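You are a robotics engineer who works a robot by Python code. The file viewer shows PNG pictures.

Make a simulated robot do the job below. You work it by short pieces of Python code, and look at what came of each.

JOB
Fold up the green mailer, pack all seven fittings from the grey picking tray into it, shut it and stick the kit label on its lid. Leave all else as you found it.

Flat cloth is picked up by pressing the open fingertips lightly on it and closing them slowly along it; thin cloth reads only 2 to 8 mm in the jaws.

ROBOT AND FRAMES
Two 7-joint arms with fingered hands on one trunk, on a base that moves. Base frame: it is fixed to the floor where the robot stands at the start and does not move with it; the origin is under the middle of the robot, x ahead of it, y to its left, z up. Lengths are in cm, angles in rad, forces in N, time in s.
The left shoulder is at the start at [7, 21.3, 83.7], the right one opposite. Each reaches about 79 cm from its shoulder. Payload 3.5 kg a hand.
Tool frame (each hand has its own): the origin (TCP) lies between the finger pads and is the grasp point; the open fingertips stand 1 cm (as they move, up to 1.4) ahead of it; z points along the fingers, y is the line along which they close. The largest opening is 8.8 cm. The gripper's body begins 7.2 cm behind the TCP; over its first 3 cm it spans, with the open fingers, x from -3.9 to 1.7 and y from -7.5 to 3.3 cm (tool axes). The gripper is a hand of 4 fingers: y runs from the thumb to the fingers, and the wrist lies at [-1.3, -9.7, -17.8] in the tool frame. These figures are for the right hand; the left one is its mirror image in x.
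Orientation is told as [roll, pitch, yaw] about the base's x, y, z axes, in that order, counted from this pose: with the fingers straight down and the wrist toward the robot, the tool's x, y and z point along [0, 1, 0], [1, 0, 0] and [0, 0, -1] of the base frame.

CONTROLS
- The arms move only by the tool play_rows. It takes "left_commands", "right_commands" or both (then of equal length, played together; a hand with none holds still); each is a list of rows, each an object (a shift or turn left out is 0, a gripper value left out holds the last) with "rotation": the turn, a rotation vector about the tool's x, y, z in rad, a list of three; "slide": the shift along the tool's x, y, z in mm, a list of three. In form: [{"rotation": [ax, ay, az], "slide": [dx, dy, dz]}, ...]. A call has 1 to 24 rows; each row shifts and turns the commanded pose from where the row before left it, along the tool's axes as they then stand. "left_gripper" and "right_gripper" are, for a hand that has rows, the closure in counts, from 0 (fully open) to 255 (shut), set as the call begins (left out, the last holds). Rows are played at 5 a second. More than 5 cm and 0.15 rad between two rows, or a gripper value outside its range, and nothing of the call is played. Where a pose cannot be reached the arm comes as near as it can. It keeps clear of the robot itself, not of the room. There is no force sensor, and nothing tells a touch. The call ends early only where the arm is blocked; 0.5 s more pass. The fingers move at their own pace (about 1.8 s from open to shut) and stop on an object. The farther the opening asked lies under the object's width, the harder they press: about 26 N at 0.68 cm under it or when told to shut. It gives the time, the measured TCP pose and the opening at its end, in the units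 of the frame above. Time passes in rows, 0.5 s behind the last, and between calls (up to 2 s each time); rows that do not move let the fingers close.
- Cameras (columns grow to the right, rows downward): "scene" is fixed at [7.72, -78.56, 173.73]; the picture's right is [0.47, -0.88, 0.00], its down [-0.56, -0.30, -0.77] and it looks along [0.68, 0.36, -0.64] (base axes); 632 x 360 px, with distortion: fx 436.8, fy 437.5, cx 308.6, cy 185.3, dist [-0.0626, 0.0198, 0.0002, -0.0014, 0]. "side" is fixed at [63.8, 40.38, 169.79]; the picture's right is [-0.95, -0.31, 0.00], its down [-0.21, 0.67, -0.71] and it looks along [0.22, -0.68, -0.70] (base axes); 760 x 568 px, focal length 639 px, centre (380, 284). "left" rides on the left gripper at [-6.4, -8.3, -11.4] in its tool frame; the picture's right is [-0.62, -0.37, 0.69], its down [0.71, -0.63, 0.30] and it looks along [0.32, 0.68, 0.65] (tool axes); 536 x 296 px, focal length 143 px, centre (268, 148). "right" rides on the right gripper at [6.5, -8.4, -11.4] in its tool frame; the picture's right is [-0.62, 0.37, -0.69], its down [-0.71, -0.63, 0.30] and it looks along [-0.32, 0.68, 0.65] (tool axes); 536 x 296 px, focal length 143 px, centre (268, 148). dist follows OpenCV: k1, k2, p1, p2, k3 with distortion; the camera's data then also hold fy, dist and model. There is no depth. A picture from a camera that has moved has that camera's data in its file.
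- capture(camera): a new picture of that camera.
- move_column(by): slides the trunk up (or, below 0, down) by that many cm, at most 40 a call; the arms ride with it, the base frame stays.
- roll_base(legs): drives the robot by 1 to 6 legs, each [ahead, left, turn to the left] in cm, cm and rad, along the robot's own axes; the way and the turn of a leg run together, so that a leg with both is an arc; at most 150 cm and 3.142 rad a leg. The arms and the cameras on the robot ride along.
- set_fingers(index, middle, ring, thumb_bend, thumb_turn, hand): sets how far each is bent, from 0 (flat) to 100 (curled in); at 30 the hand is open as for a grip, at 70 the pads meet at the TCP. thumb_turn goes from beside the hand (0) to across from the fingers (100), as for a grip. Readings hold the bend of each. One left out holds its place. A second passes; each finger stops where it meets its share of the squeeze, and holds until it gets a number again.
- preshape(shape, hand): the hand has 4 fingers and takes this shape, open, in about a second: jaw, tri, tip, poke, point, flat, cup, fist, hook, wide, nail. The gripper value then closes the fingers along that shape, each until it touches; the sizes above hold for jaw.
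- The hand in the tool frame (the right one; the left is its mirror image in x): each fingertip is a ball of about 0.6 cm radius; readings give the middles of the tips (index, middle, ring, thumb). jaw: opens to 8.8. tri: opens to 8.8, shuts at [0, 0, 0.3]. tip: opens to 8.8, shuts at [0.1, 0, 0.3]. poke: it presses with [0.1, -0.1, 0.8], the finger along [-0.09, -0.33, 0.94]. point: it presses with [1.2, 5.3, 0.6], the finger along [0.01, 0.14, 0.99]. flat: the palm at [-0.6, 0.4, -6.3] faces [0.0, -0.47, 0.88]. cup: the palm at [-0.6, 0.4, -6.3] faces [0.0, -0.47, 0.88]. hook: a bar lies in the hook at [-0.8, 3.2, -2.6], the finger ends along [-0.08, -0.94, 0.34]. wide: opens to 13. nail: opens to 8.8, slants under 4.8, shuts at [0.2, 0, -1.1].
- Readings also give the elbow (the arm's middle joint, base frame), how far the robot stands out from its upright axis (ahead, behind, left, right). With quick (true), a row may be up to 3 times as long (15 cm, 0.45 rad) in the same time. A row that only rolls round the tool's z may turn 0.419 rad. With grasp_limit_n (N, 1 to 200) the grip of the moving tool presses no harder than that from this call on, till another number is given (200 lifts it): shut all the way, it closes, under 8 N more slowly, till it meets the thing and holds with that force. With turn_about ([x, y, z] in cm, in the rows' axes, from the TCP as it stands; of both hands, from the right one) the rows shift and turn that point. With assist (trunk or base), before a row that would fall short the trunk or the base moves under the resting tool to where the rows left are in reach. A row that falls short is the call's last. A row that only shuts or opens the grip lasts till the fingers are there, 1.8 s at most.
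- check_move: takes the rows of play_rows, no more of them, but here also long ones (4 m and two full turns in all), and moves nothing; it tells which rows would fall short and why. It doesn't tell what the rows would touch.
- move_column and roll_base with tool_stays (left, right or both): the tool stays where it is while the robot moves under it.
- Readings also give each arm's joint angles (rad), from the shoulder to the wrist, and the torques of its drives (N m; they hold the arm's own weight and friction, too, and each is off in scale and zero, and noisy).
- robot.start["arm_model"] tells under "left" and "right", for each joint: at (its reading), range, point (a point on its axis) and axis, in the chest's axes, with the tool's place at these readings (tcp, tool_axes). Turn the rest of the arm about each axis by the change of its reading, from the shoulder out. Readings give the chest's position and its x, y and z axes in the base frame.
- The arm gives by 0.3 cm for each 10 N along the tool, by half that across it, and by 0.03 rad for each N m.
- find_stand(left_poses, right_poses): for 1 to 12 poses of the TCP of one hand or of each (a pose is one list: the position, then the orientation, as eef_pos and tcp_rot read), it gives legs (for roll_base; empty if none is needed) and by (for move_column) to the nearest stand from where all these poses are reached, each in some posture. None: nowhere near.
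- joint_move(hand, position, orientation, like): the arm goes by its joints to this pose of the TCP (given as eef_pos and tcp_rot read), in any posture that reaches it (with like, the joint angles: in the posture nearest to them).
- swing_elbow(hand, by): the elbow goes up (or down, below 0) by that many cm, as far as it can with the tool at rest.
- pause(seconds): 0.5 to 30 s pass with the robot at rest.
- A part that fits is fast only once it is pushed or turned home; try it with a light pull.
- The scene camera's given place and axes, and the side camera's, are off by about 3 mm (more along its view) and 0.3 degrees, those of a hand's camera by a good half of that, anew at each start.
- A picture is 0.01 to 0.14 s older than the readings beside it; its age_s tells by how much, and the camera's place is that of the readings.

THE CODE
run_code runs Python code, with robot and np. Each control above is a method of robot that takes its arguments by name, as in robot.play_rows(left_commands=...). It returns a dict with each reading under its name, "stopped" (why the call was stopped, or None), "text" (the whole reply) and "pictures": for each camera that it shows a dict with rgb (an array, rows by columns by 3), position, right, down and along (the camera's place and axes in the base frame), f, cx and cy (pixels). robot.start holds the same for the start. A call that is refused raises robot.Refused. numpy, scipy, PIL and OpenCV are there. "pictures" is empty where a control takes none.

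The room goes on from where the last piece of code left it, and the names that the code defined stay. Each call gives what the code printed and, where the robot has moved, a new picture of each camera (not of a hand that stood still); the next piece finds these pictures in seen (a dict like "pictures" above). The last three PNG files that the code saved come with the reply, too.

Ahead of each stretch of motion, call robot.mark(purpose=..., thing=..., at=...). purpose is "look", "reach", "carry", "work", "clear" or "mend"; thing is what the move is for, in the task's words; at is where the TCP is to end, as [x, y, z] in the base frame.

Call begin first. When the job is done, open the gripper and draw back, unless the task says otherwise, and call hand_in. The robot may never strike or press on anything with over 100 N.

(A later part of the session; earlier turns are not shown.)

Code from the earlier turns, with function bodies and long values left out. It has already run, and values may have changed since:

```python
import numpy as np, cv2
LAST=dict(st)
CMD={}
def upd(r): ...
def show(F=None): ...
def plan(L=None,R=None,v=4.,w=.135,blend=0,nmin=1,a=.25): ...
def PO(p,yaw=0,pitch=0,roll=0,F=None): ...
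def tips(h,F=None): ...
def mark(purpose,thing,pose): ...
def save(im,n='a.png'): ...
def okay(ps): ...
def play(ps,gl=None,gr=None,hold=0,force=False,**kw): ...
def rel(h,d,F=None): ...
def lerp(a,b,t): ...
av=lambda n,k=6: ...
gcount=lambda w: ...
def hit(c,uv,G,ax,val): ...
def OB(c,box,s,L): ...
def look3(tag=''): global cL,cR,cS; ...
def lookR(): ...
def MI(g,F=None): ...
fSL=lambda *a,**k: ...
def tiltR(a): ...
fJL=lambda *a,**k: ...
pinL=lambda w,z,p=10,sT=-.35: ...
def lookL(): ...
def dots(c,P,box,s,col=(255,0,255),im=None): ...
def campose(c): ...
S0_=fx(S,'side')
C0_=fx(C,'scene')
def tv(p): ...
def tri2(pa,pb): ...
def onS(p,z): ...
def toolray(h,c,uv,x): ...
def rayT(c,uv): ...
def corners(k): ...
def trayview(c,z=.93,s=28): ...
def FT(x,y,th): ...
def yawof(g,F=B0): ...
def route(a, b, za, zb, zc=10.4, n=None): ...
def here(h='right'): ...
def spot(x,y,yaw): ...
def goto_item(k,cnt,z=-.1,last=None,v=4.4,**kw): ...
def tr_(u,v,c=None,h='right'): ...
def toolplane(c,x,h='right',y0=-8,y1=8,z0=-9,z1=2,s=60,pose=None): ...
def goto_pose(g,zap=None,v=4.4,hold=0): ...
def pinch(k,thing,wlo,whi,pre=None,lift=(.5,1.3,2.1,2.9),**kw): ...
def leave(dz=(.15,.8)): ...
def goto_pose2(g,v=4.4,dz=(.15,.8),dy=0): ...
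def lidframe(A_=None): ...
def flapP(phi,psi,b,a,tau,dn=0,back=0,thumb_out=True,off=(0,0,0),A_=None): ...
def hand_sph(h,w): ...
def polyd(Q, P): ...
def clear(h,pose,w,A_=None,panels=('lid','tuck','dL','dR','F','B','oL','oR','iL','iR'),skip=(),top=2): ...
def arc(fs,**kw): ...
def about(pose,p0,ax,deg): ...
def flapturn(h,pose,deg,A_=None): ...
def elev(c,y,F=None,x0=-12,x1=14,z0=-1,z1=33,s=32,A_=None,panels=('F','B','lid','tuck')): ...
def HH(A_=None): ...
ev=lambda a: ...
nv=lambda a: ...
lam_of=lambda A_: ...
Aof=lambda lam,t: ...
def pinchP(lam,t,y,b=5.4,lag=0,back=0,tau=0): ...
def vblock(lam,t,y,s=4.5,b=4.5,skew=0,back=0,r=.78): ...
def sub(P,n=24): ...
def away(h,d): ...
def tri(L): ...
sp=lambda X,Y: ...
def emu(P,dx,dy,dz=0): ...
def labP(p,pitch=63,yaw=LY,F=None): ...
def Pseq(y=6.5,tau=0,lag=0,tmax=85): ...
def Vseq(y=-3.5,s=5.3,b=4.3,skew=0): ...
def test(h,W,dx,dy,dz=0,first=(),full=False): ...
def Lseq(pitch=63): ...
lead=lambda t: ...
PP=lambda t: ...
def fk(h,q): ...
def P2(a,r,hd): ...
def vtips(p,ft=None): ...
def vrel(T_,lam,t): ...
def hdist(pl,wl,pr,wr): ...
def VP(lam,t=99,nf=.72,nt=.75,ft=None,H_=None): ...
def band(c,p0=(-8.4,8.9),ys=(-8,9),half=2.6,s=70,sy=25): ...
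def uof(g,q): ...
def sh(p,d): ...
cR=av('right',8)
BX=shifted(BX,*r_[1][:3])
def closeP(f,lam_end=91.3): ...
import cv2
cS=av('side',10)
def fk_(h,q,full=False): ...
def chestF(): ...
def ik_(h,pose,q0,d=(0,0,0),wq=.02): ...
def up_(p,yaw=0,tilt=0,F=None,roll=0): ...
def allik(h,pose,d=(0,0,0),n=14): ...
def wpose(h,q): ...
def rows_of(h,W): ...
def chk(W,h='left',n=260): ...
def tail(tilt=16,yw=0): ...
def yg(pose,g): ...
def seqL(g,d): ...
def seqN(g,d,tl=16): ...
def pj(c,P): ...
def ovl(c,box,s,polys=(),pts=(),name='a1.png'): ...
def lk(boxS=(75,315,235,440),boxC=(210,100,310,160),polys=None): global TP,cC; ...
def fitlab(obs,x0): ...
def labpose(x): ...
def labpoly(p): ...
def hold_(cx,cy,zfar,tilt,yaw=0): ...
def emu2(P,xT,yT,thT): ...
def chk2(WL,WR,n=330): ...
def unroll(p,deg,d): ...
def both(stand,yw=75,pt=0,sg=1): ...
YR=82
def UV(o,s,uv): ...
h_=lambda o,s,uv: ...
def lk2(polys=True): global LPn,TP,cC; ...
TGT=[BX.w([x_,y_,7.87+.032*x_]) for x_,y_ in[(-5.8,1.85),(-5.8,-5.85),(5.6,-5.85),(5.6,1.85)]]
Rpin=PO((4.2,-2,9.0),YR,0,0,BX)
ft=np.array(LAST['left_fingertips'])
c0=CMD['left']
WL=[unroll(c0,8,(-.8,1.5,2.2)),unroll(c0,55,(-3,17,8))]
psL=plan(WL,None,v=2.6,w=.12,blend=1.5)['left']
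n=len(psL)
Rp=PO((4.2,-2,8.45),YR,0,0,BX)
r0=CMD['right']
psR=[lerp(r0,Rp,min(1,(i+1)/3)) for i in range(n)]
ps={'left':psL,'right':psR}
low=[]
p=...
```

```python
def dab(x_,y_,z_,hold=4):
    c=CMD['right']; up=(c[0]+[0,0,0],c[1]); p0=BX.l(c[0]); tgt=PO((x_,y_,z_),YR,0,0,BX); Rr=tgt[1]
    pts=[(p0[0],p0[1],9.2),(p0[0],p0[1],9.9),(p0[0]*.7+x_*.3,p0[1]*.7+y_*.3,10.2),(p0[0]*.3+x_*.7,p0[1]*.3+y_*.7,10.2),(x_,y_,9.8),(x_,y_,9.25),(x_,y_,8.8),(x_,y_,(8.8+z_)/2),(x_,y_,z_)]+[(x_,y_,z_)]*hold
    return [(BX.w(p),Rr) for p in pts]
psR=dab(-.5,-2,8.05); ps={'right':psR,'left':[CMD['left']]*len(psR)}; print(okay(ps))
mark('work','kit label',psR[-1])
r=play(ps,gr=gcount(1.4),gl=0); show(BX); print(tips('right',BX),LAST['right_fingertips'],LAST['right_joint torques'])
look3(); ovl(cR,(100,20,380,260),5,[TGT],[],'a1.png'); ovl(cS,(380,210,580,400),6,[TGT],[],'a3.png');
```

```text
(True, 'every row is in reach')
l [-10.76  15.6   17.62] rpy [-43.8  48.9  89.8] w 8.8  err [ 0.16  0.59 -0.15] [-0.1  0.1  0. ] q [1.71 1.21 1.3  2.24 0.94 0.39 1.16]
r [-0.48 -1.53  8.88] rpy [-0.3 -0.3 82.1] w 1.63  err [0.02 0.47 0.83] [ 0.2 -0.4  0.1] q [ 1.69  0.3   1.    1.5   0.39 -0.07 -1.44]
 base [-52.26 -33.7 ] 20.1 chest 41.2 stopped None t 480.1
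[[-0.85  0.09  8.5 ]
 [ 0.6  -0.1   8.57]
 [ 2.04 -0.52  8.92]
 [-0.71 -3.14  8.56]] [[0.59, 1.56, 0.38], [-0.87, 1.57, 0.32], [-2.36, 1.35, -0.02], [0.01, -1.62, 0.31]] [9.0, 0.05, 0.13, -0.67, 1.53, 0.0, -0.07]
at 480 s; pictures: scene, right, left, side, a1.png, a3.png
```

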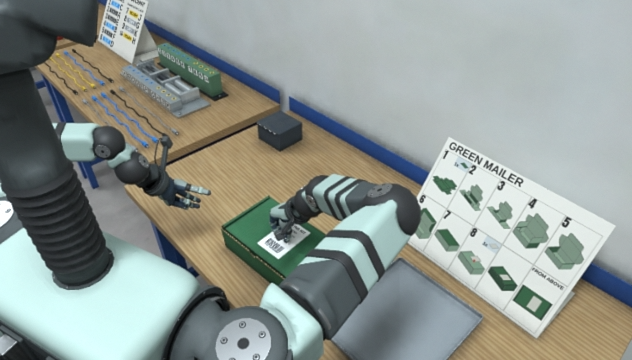

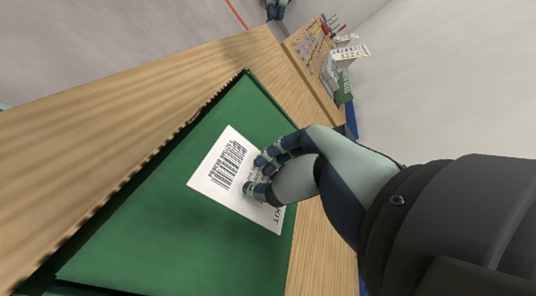

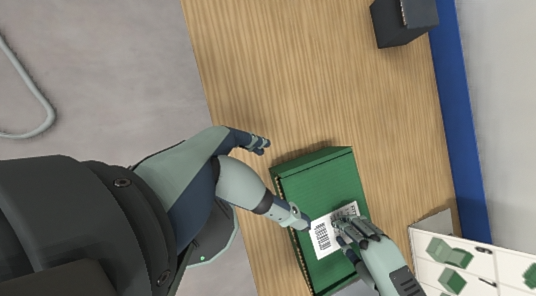

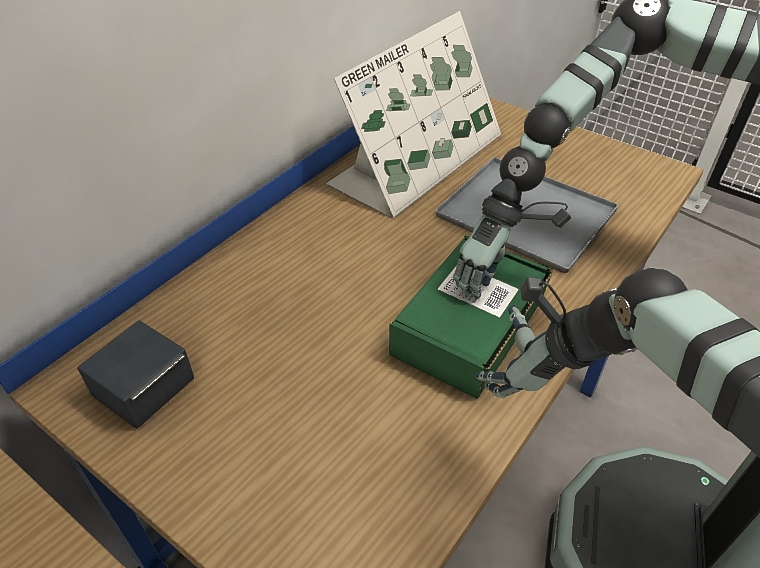

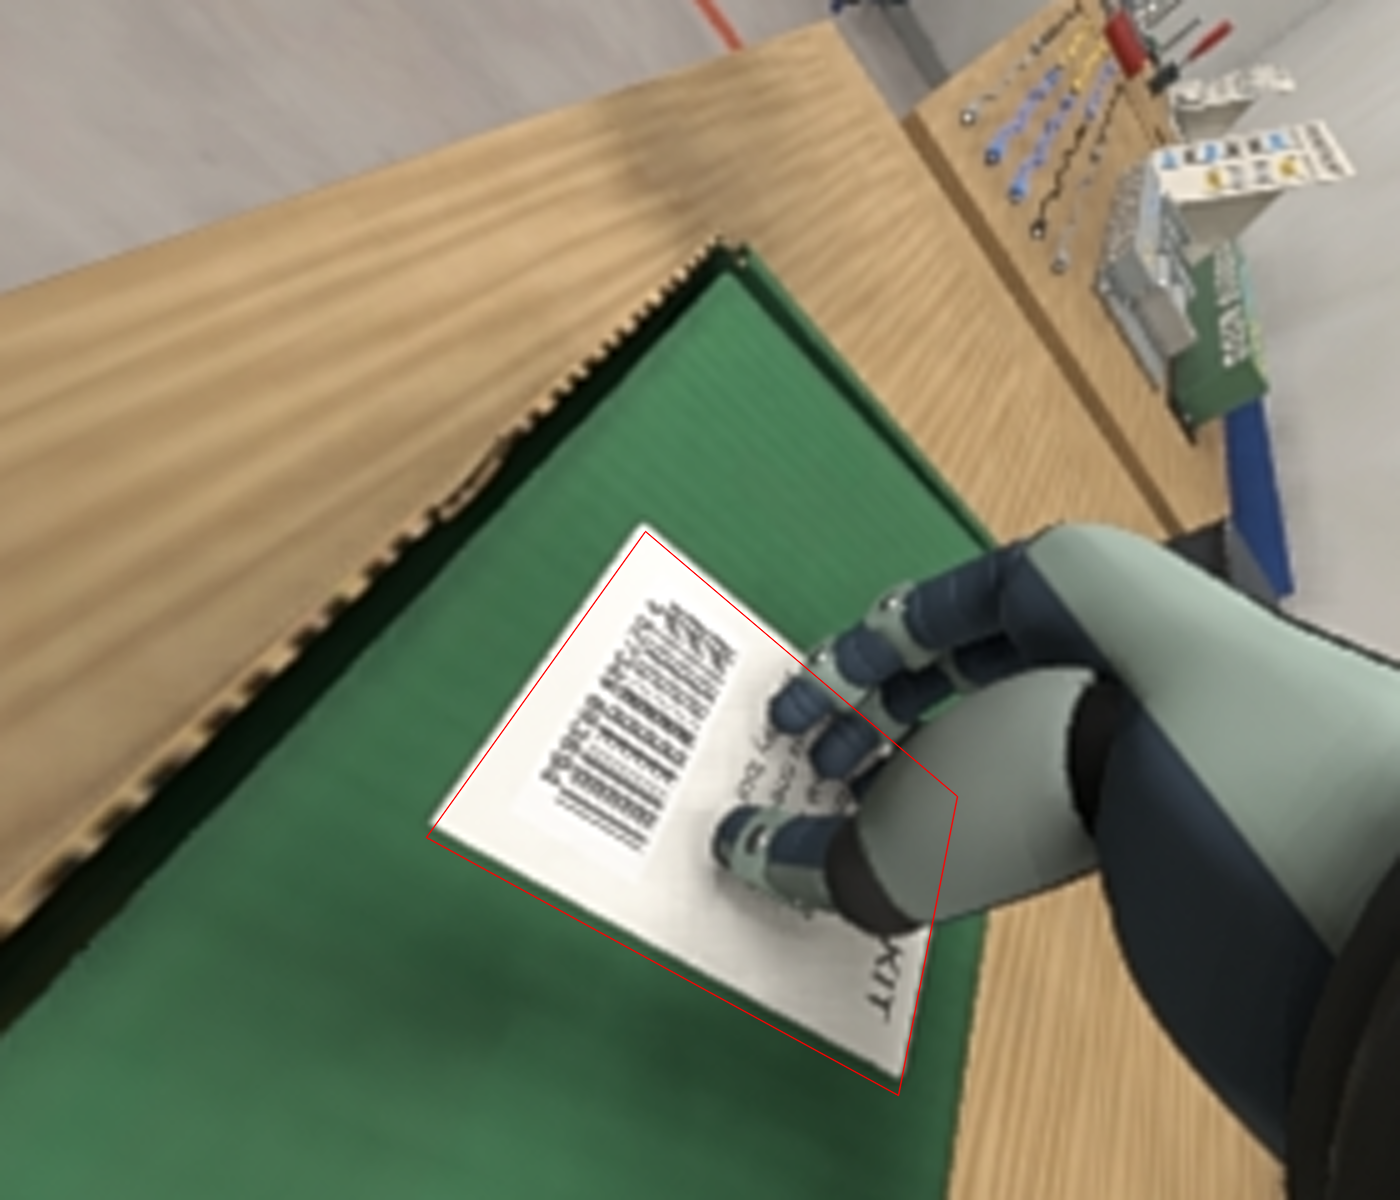

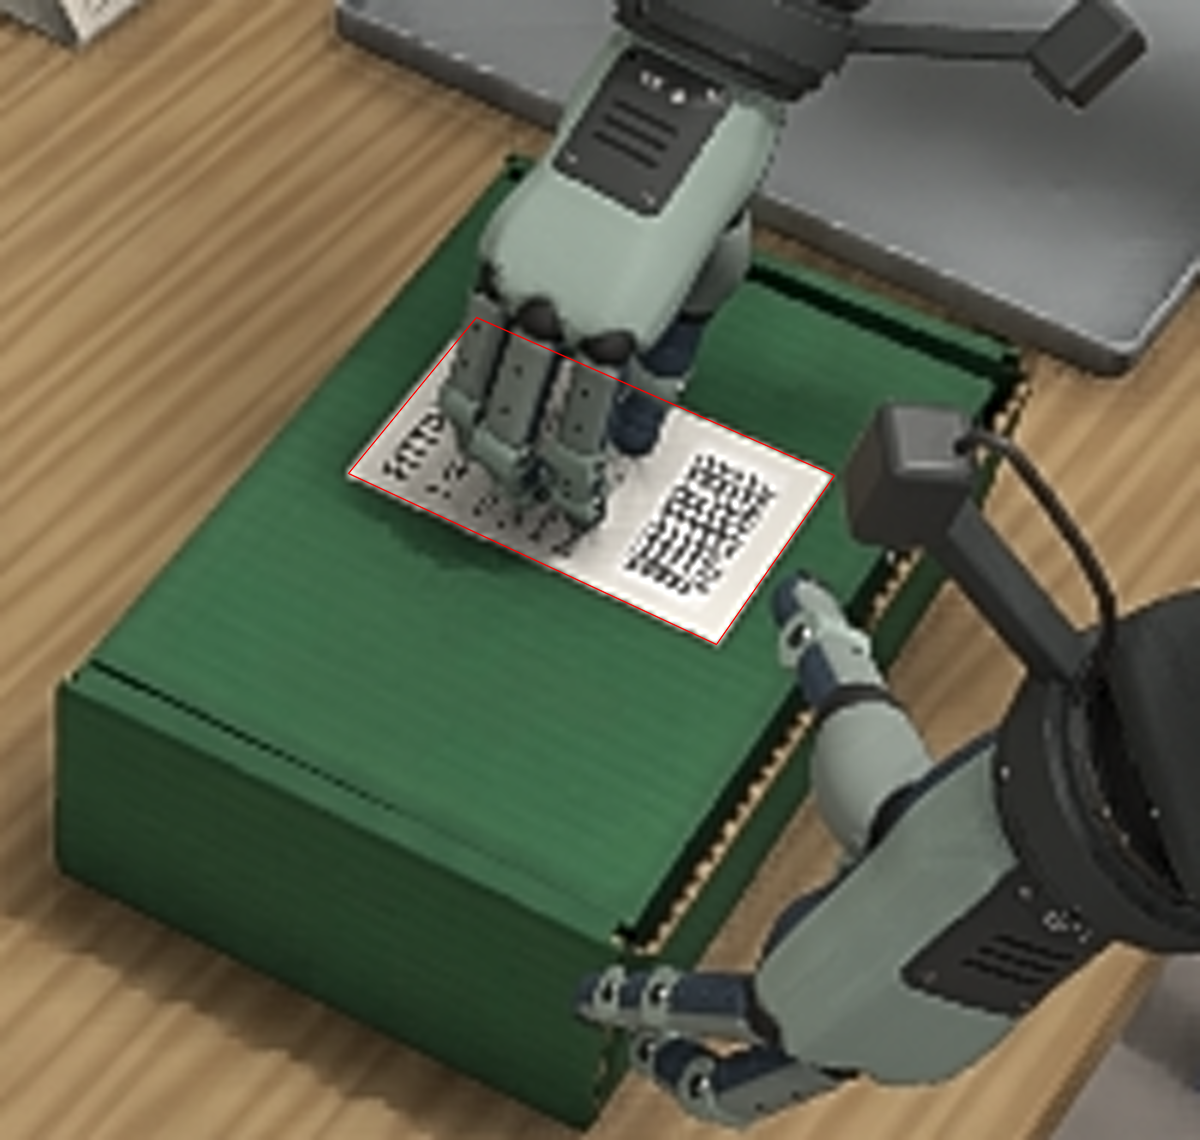

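```python
psR=dab(-4.2,-2.2,7.9); ps={'right':psR}; print(okay(ps))
mark('work','kit label',psR[-1])
r=play(ps,gr=gcount(3.8)); show(BX); print(tips('right',BX),LAST['right_fingertips'],LAST['right_joint torques'])
look3(); ovl(cR,(100,20,380,280),5,[TGT],[],'a1.png'); ovl(cS,(380,210,580,400),6,[TGT],[],'a3.png');
```

```text
(True, 'every row is in reach')
l [-10.86  15.39  17.62] rpy [-43.8  48.9  89.7] w 8.8  err [ 0.07  0.38 -0.15] [-0.1  0.1 -0.1] q [1.71 1.21 1.31 2.24 0.94 0.39 1.16]
r [-4.28 -1.92  8.77] rpy [-0.4 -0.6 82. ] w 3.69  err [-0.08  0.28  0.87] [ 0.5 -0.5 -0. ] q [ 1.71  0.32  0.99  1.66  0.38  0.05 -1.38]
 base [-52.26 -33.7 ] 20.1 chest 41.3 stopped None t 483.2
[[-4.45  0.5   8.37]
 [-3.02  0.19  8.52]
 [-1.57  0.22  8.72]
 [-4.66 -4.41  8.53]] [[0.51, 2.37, 0.42], [-0.95, 2.27, 0.28], [-2.38, 2.5, 0.09], [0.03, -2.52, 0.21]] [7.98, -0.27, 0.99, -0.57, 0.82, -0.16, -0.08]
at 483 s; pictures: scene, right, side, a1.png, a3.png
```

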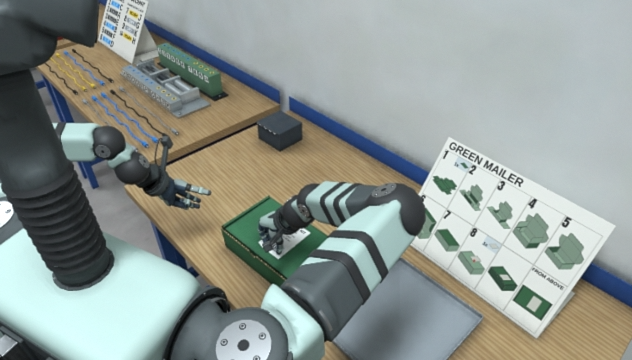

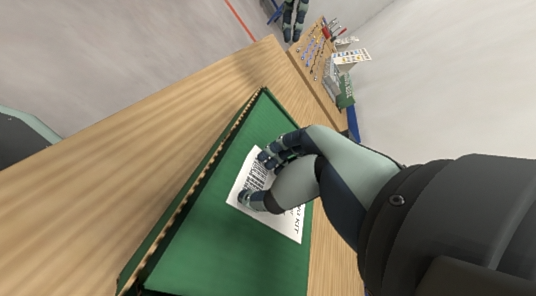

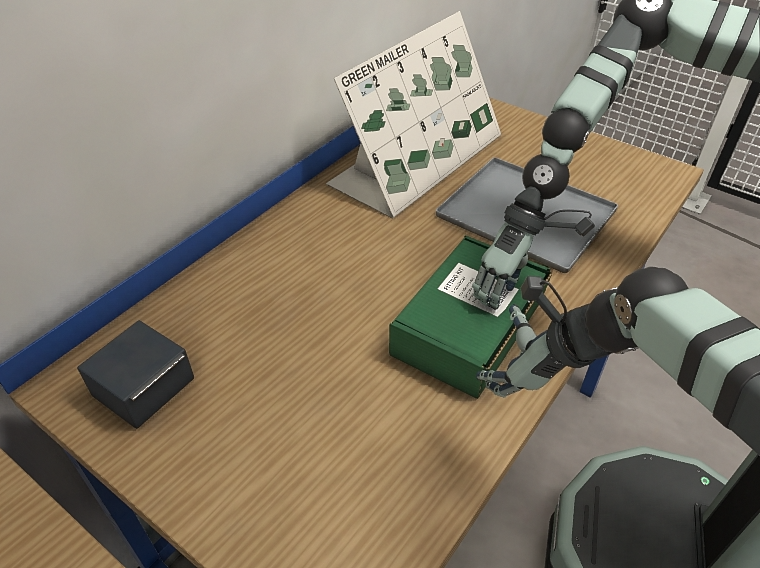

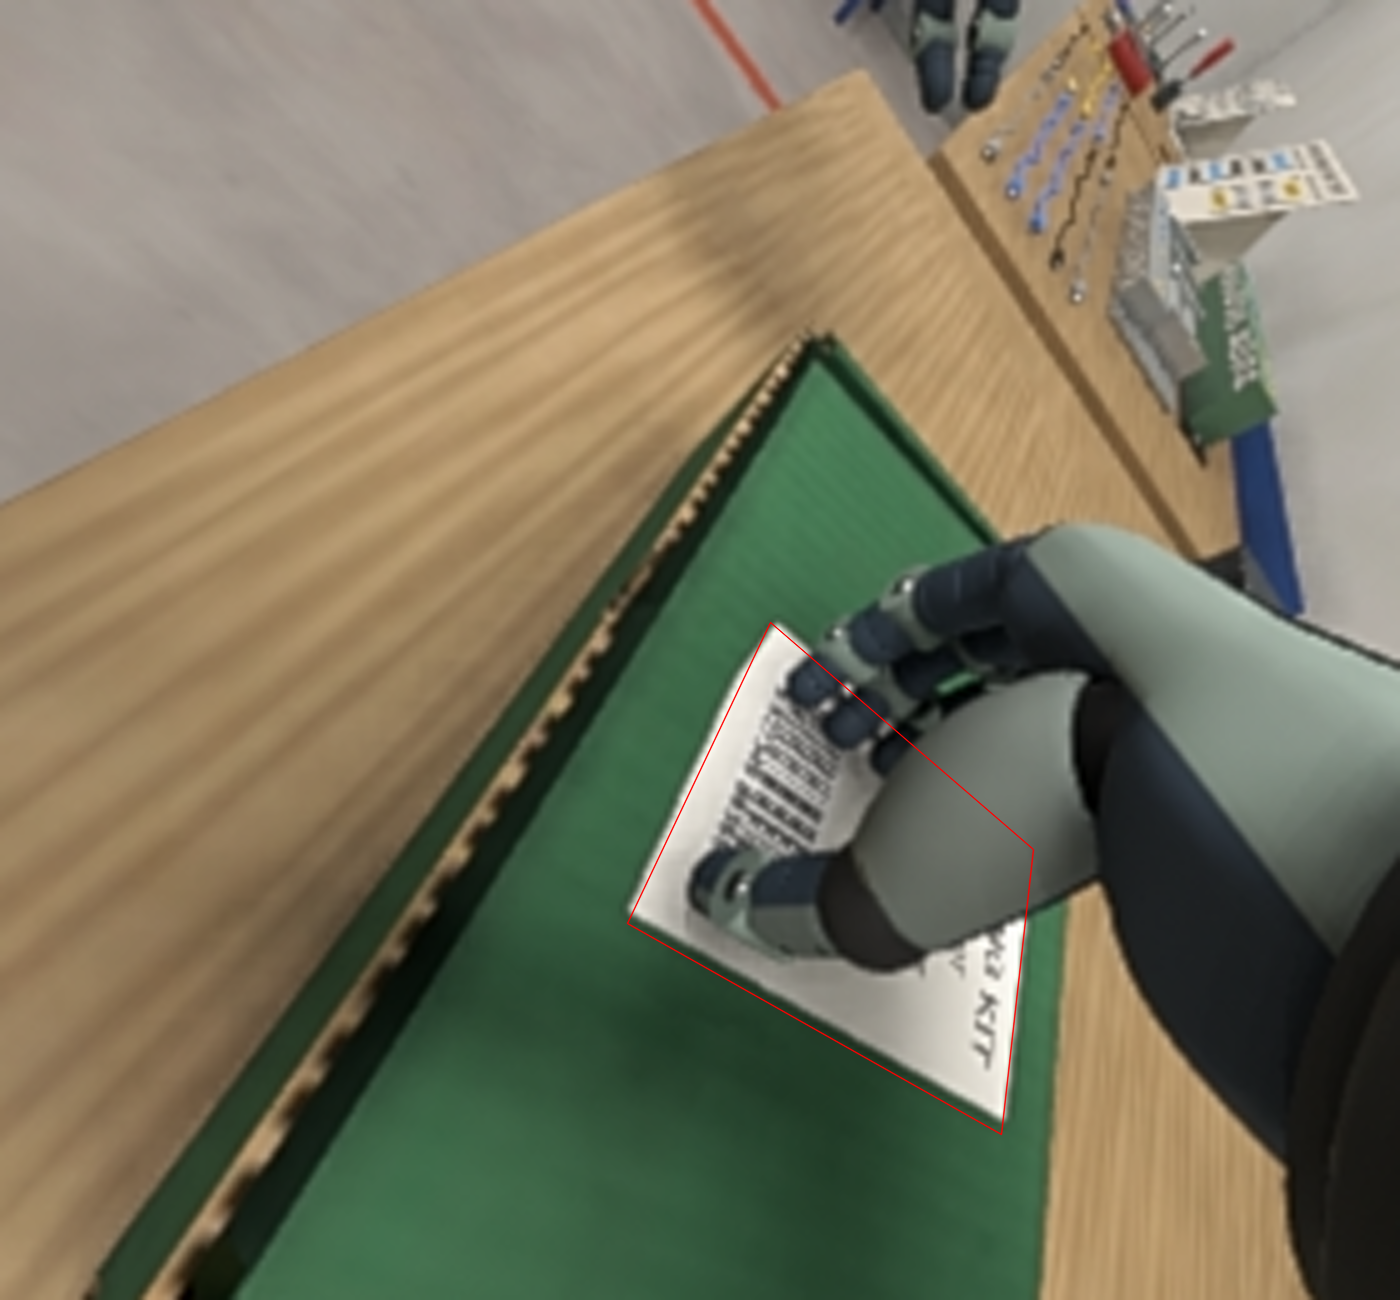

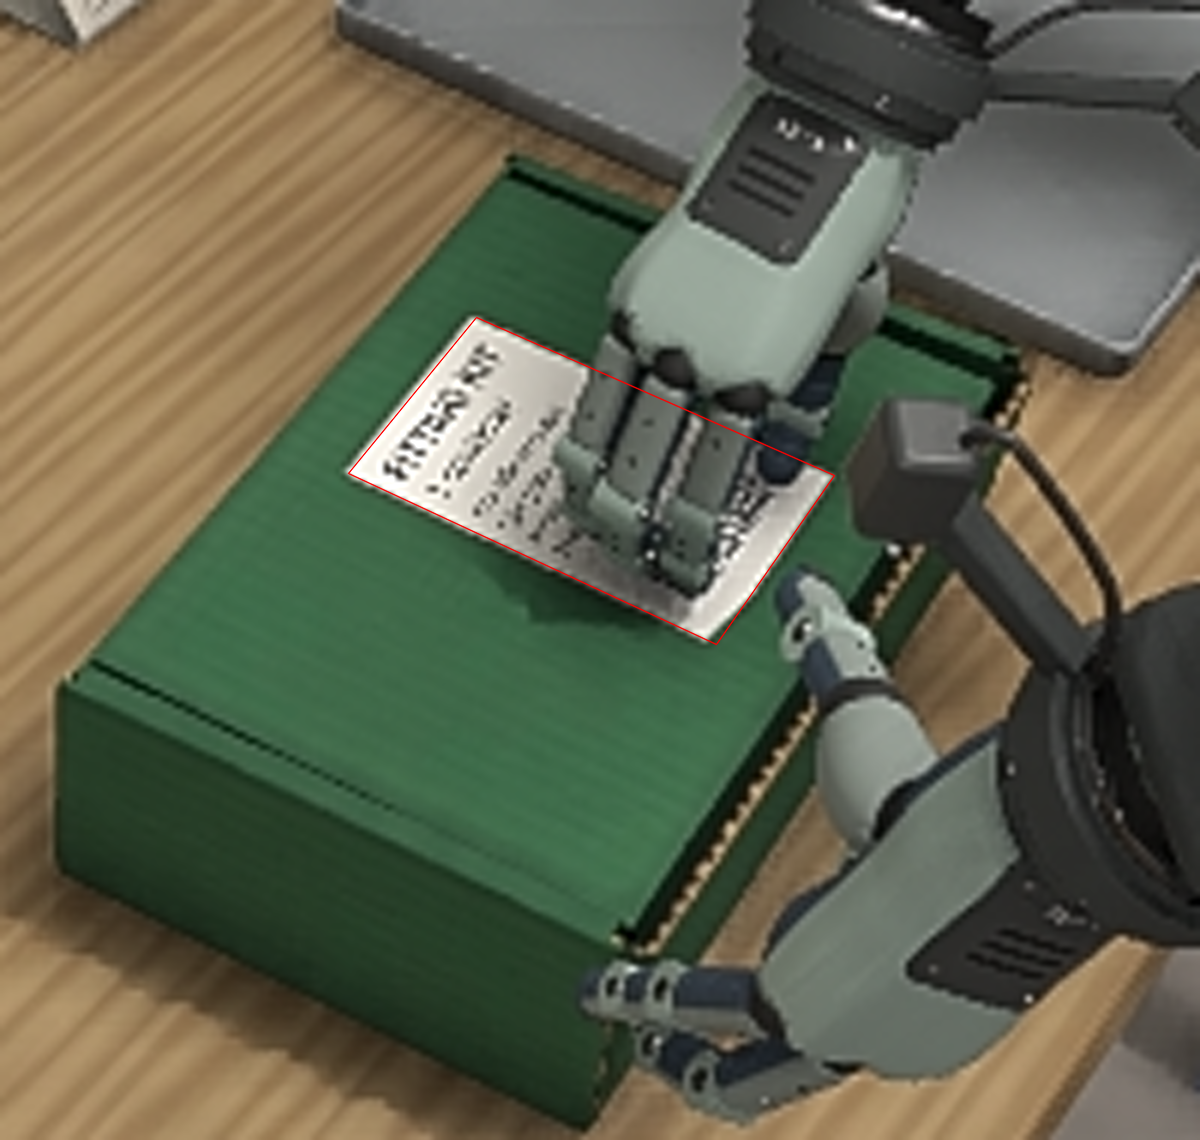

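```python
before=dict(S=cS,R=cR)
Rr=CMD['right'][1]
psR=[(BX.w(p),Rr) for p in[(-4.2,-2.2,8.2),(-4.15,-2.15,8.45),(-3.9,-2.1,8.47),(-3.6,-2.1,8.48),(-3.3,-2.1,8.49),(-3.0,-2.1,8.5)]]
mark('work','kit label',psR[-1])
r=play({'right':psR}); show(BX); print(tips('right',BX),LAST['right_fingertips'],LAST['right_joint torques'])
look3(); ovl(cR,(100,20,380,280),5,[TGT],[],'a1.png'); ovl(cS,(380,210,580,400),6,[TGT],[],'a3.png')
d=np.abs(cS['rgb'].astype(int)-before['S']['rgb'].astype(int)).max(2)[210:400,380:580]
save(cv2.resize(np.clip(d*4,0,255).astype(np.uint8),None,fx=5,fy=5,interpolation=cv2.INTER_NEAREST)[...,None].repeat(3,2),'a2.png')
```

```text
l [-10.86  15.54  17.7 ] rpy [-43.8  48.9  89.8] w 8.8  err [ 0.07  0.52 -0.07] [-0.1  0.1  0. ] q [1.71 1.21 1.31 2.24 0.94 0.39 1.16]
r [-3.21 -1.85  8.96] rpy [-0.3 -0.2 82.3] w 3.78  err [-0.21  0.25  0.46] [ 0.2 -0.4  0.3] q [ 1.71  0.32  0.98  1.62  0.38  0.01 -1.4 ]
 base [-52.27 -33.69] 20.1 chest 41.3 stopped None t 484.9
[[-3.42  0.64  8.58]
 [-1.96  0.55  8.6 ]
 [-0.52  0.3   8.89]
 [-3.6  -4.4   8.61]] [[0.54, 2.44, 0.39], [-0.91, 2.55, 0.38], [-2.38, 2.5, 0.09], [0.04, -2.58, 0.34]] [12.53, 1.74, 2.84, -2.34, 0.31, 0.56, -0.03]
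at 485 s; pictures: scene, right, side, a1.png, a3.png, a2.png
```

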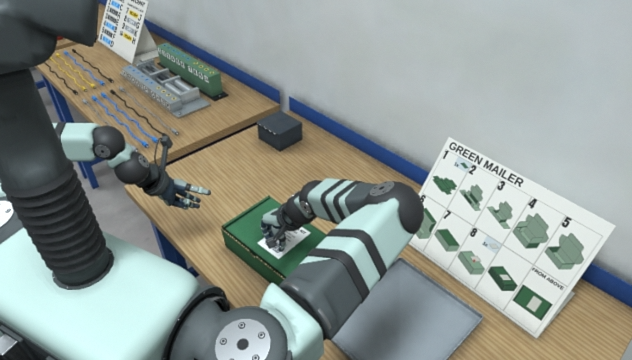

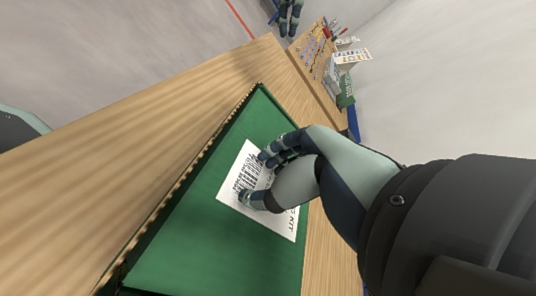

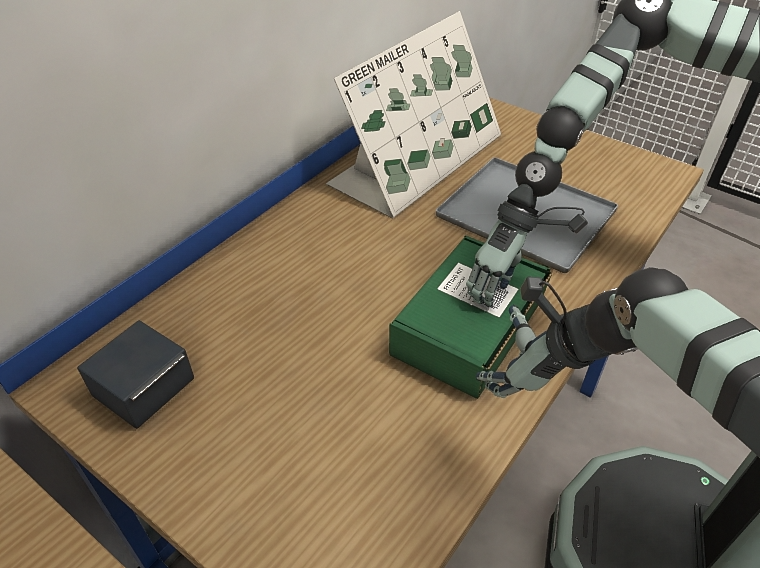

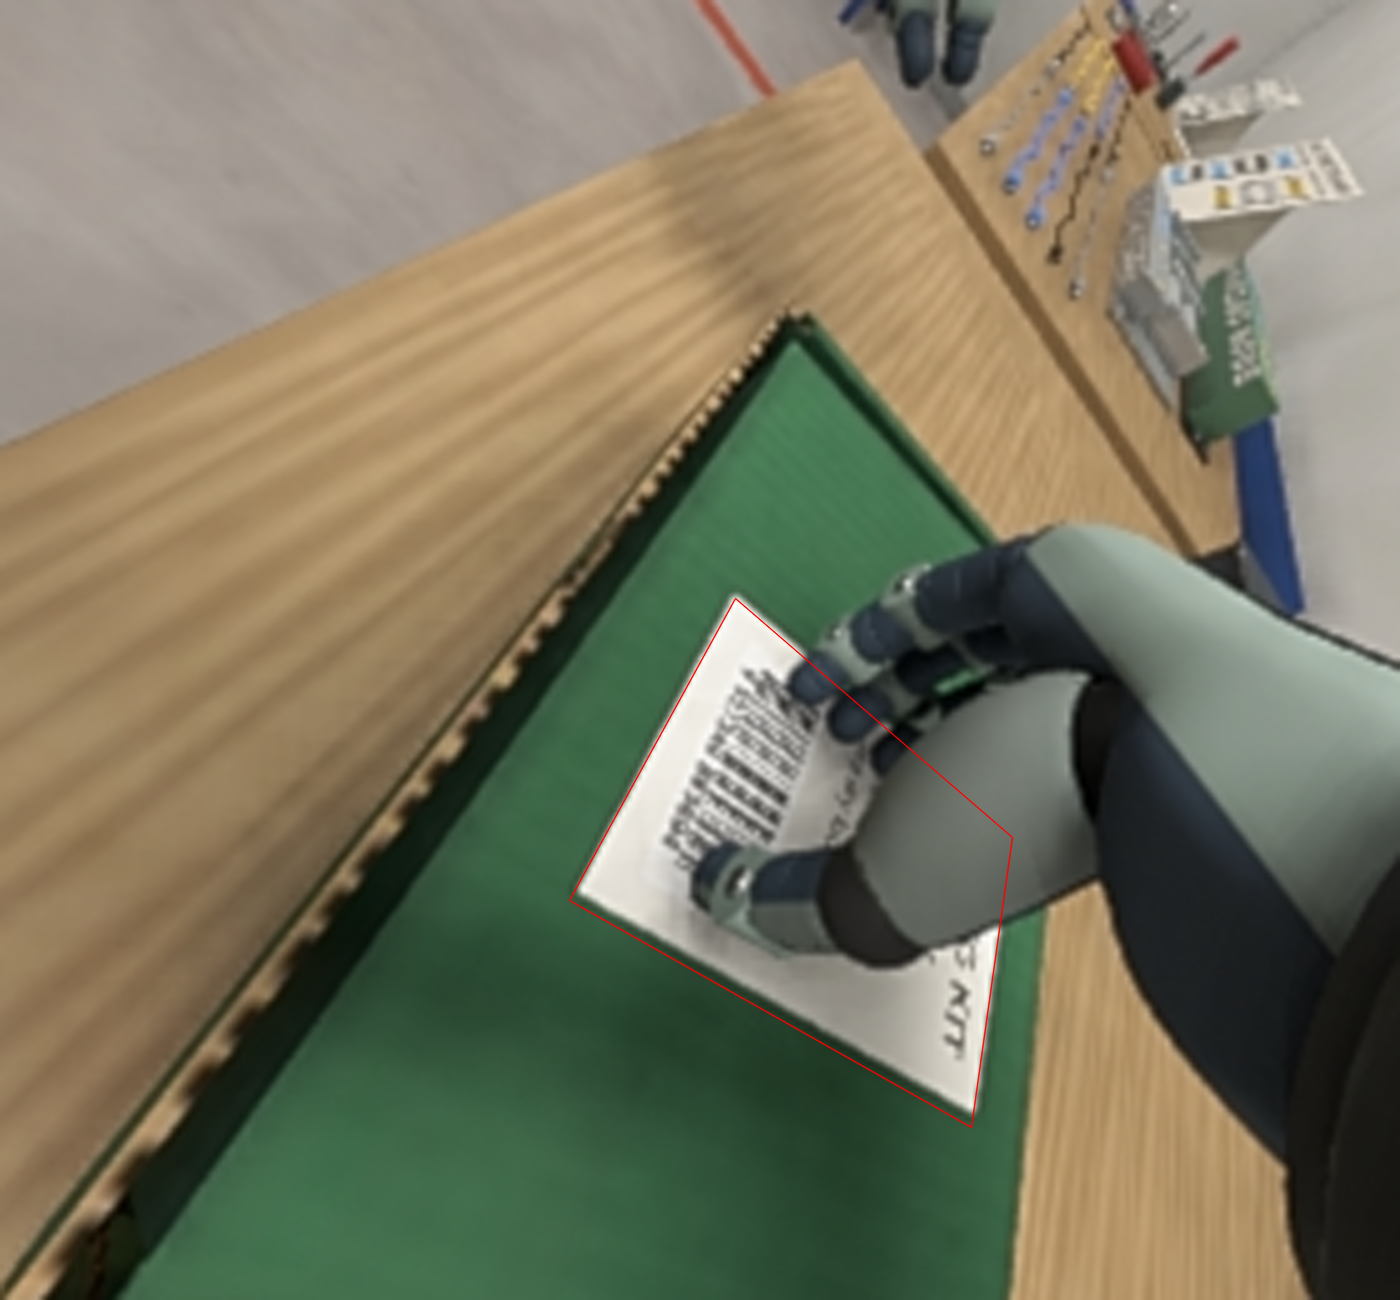

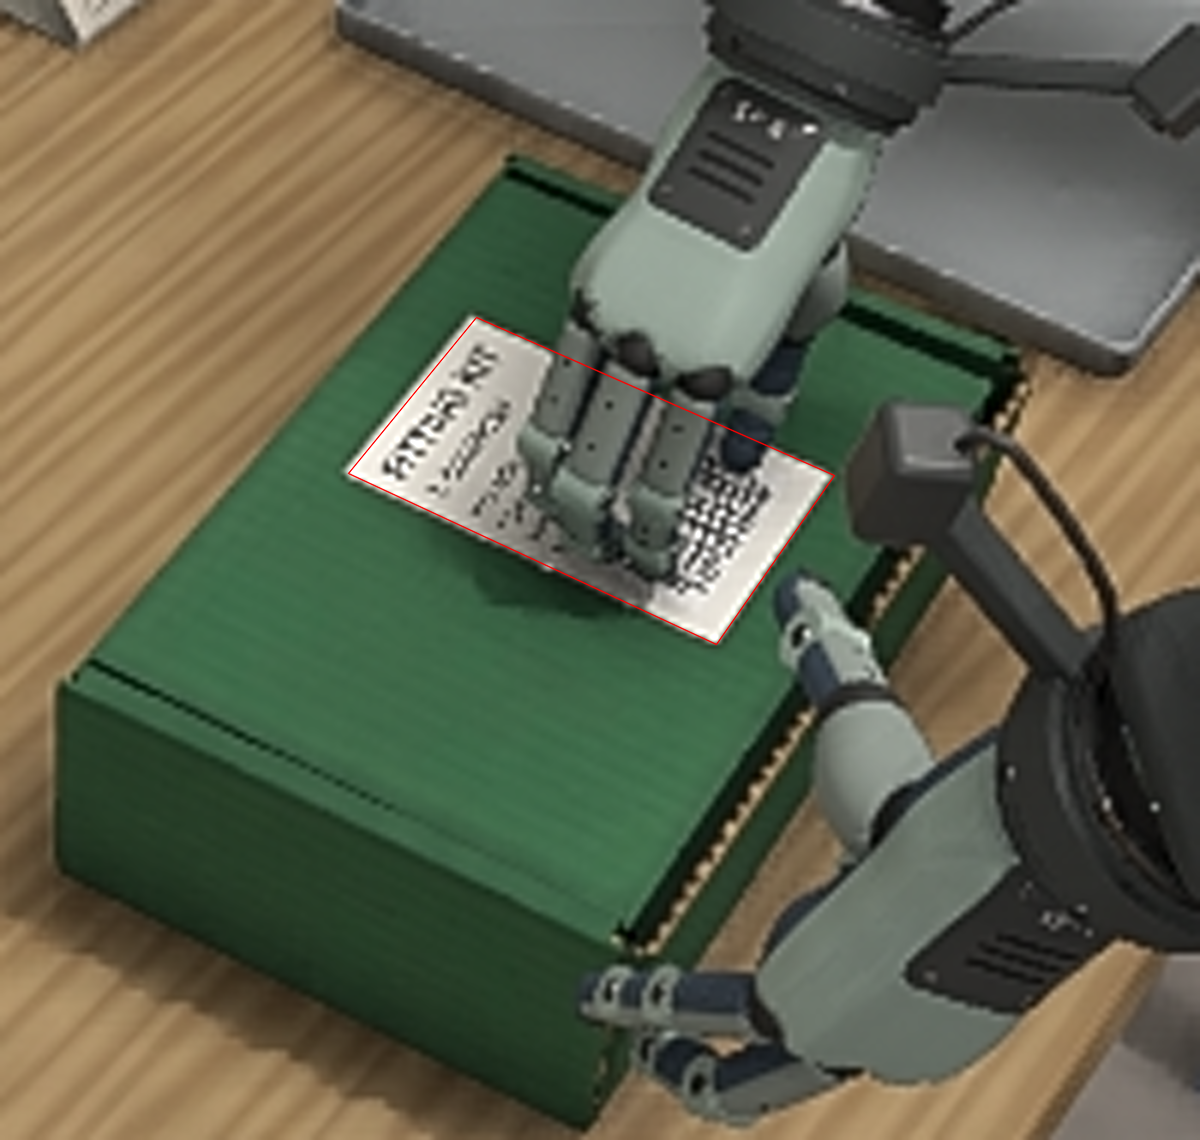

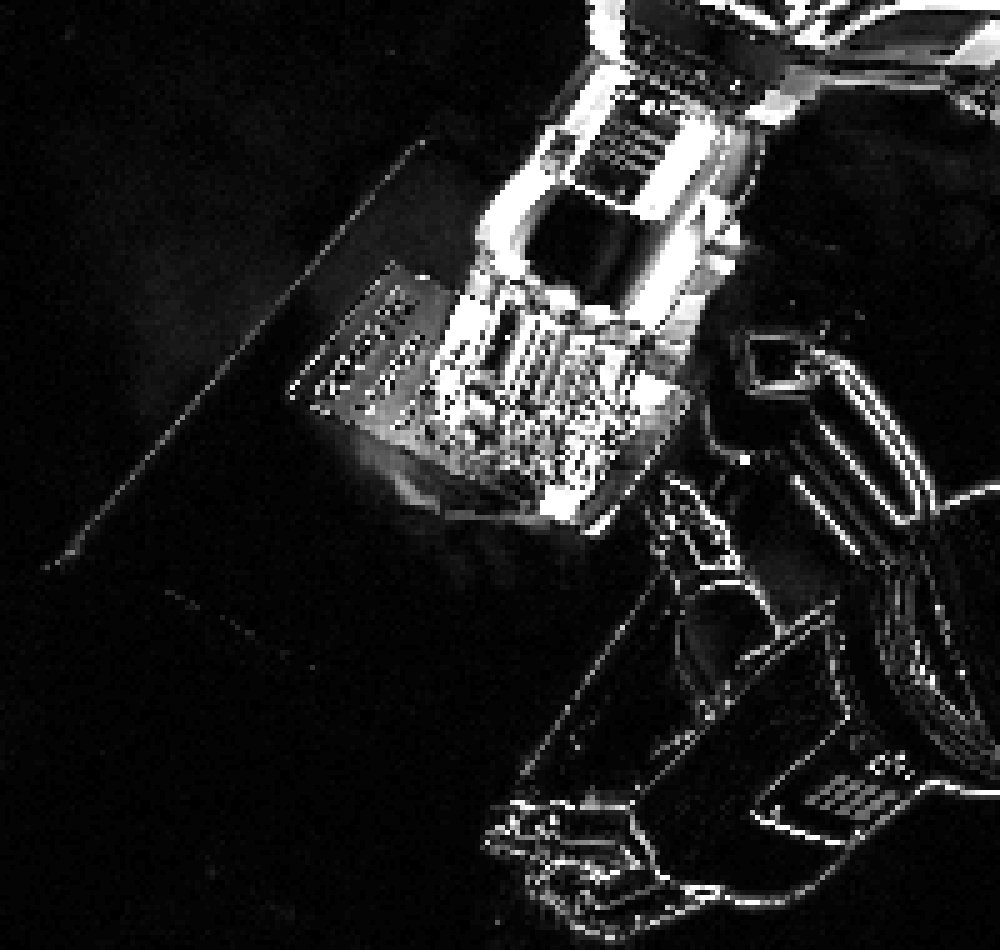

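```python
xs=np.linspace(-3,4.1,9)[1:]
psR=[(BX.w((x_,-2.1,8.5+.03*(x_+3))),Rr) for x_ in xs]+[(BX.w(p),Rr) for p in[(4.3,-2.1,9.1),(4.3,-2.2,9.9),(4.1,-2.5,10.9)]]
print(okay({'right':psR}))
mark('work','kit label',psR[-1])
r=play({'right':psR}); show(BX); print(tips('right',BX))
look3(); ovl(cR,(60,10,380,280),4,[TGT],[],'a1.png'); ovl(cS,(380,210,580,400),6,[TGT],[],'a3.png');
```

```text
(True, 'every row is in reach')
l [-10.78  15.58  17.68] rpy [-43.7  48.9  89.8] w 8.8  err [ 0.14  0.56 -0.09] [-0.1  0.1 -0.1] q [1.71 1.21 1.3  2.25 0.94 0.39 1.16]
r [ 4.04 -2.54 11.09] rpy [-0.2  0.3 82.1] w 3.77  err [-0.06 -0.04  0.19] [-0.3 -0.1  0.1] q [ 1.72  0.29  0.99  1.34  0.41 -0.24 -1.48]
 base [-52.26 -33.7 ] 20.1 chest 41.4 stopped None t 488.3
[[ 3.84 -0.05 10.69]
 [ 5.41 -0.11 10.69]
 [ 6.74 -0.39 10.99]
 [ 3.64 -5.1  10.76]]
at 488 s; pictures: scene, right, side, a1.png, a3.png
```

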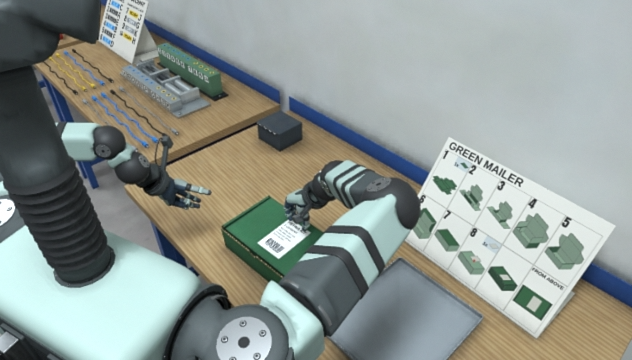

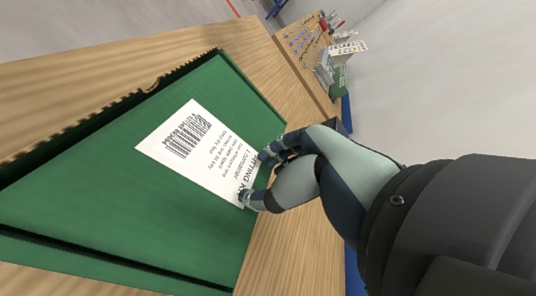

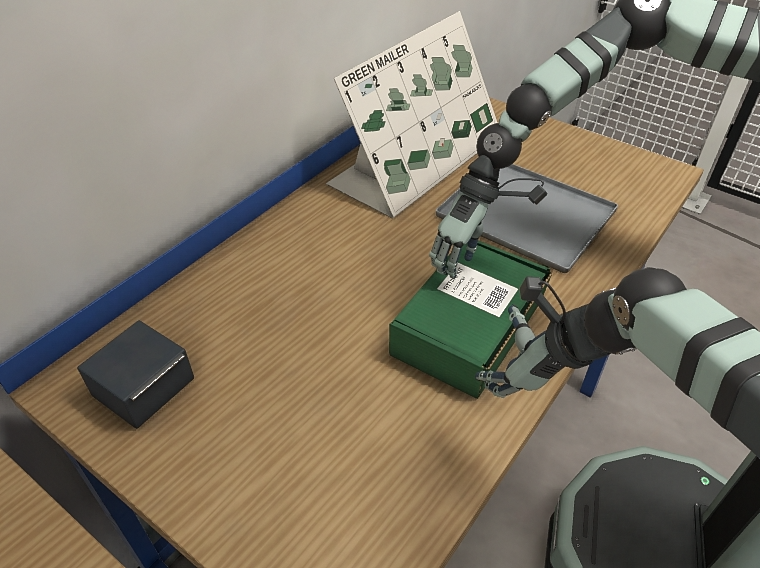

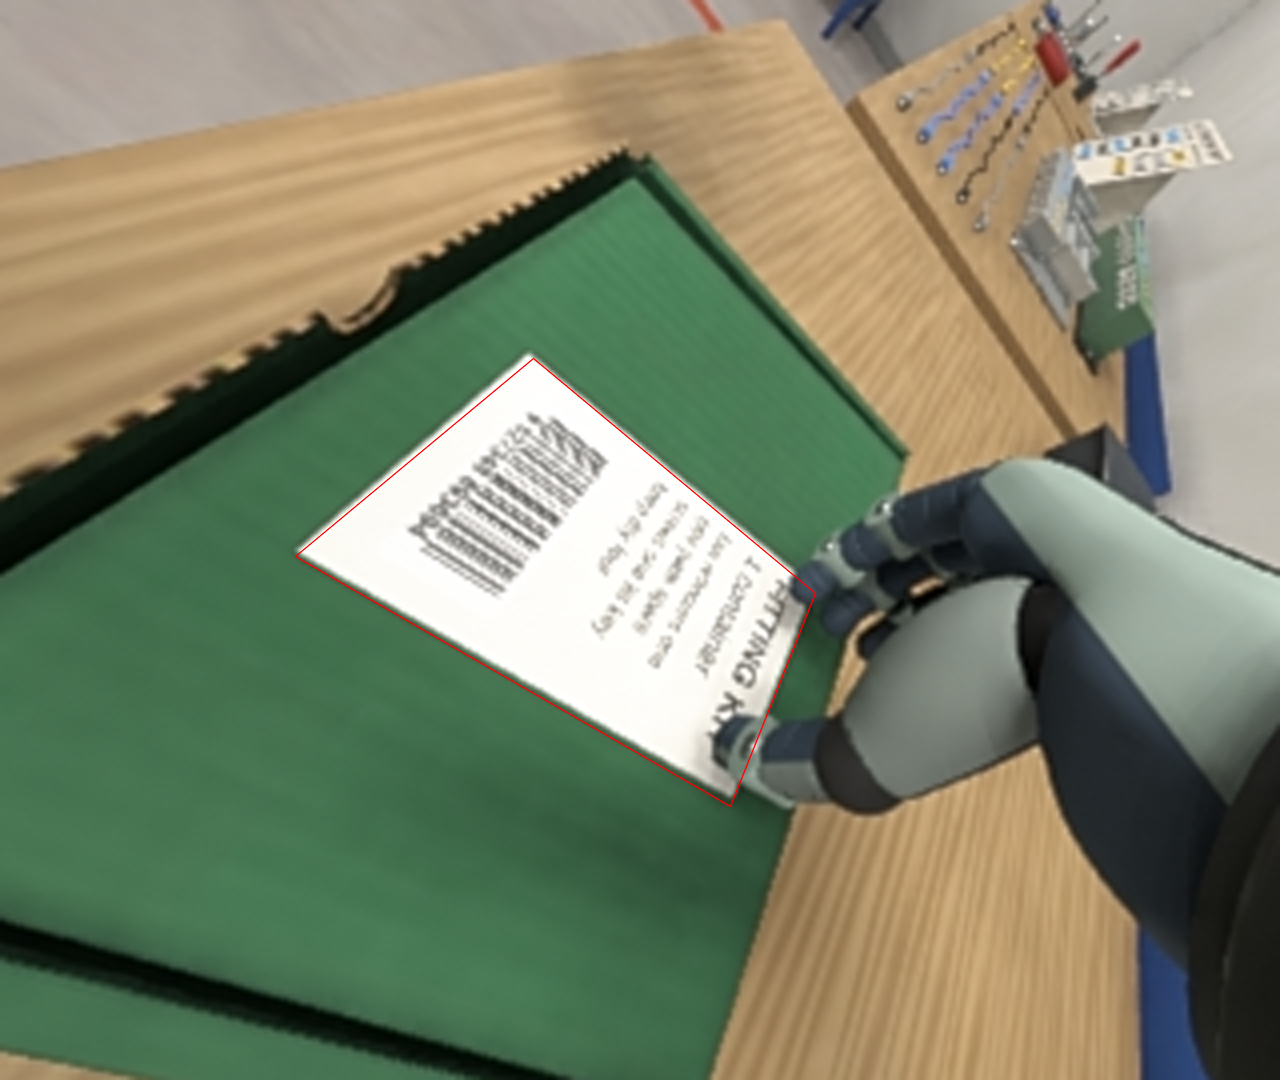

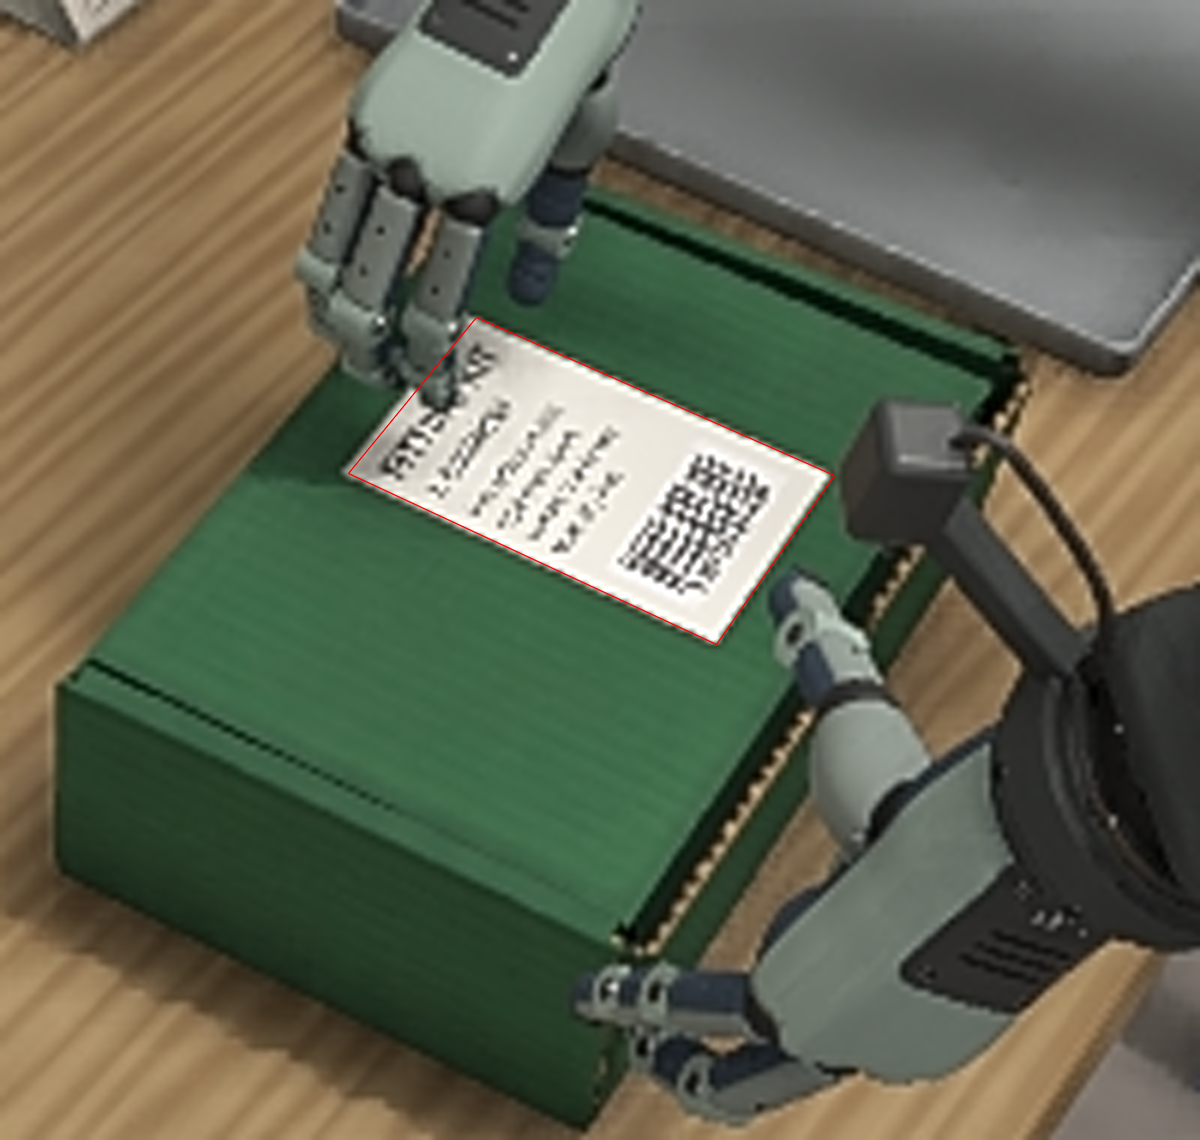

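```python
W=[PO((2.5,-5,16),76,0,0,BX),PO((-9,-22,21),48,0,0,BX)]
ps=plan(None,W,v=3.2,w=.1,blend=3); print(len(ps['right']),okay(ps)); assert okay(ps)[0]
mark('clear','green mailer',W[-1])
r=play(ps,gr=0); show(BX)
s1=av('side',8); upd(robot.pause(seconds=4)); look3(); s2=av('side',8); cC=av('scene',8)
d=np.abs(s2['rgb'].astype(int)-s1['rgb'].astype(int)).max(2); print('lid change over 4 s',np.percentile(d[250:350,400:490],[50,99,100]))
print(type(S0_),type(C0_))
g=lambda c:c['rgb'] if isinstance(c,dict) else c
save(np.hstack([g(S0_),s2['rgb']]),'a1.png'); save(np.vstack([g(C0_),cC['rgb']]),'a2.png')
ovl(s2,(380,210,580,400),6,[],[],'a3.png');
```

```text
11 (True, 'every row is in reach')
l [-10.77  15.47  17.74] rpy [-43.7  48.9  89.8] w 8.8  err [ 0.16  0.45 -0.03] [-0.1  0.1 -0.1] q [1.74 1.21 1.3  2.25 0.96 0.37 1.18]
r [ -9.13 -22.04  21.08] rpy [-0.1 -0.1 48.1] w 8.68  err [-0.13 -0.04  0.08] [ 0.  -0.1  0.1] q [ 2.25  1.    0.99  2.52  0.89  0.29 -0.7 ]
 base [-52.26 -33.7 ] 20.1 chest 40.6 stopped None t 491.4
lid change over 4 s [1. 1. 2.]
<class 'dict'> <class 'dict'>
at 495 s; pictures: scene, right, side, a1.png, a2.png, a3.png
```

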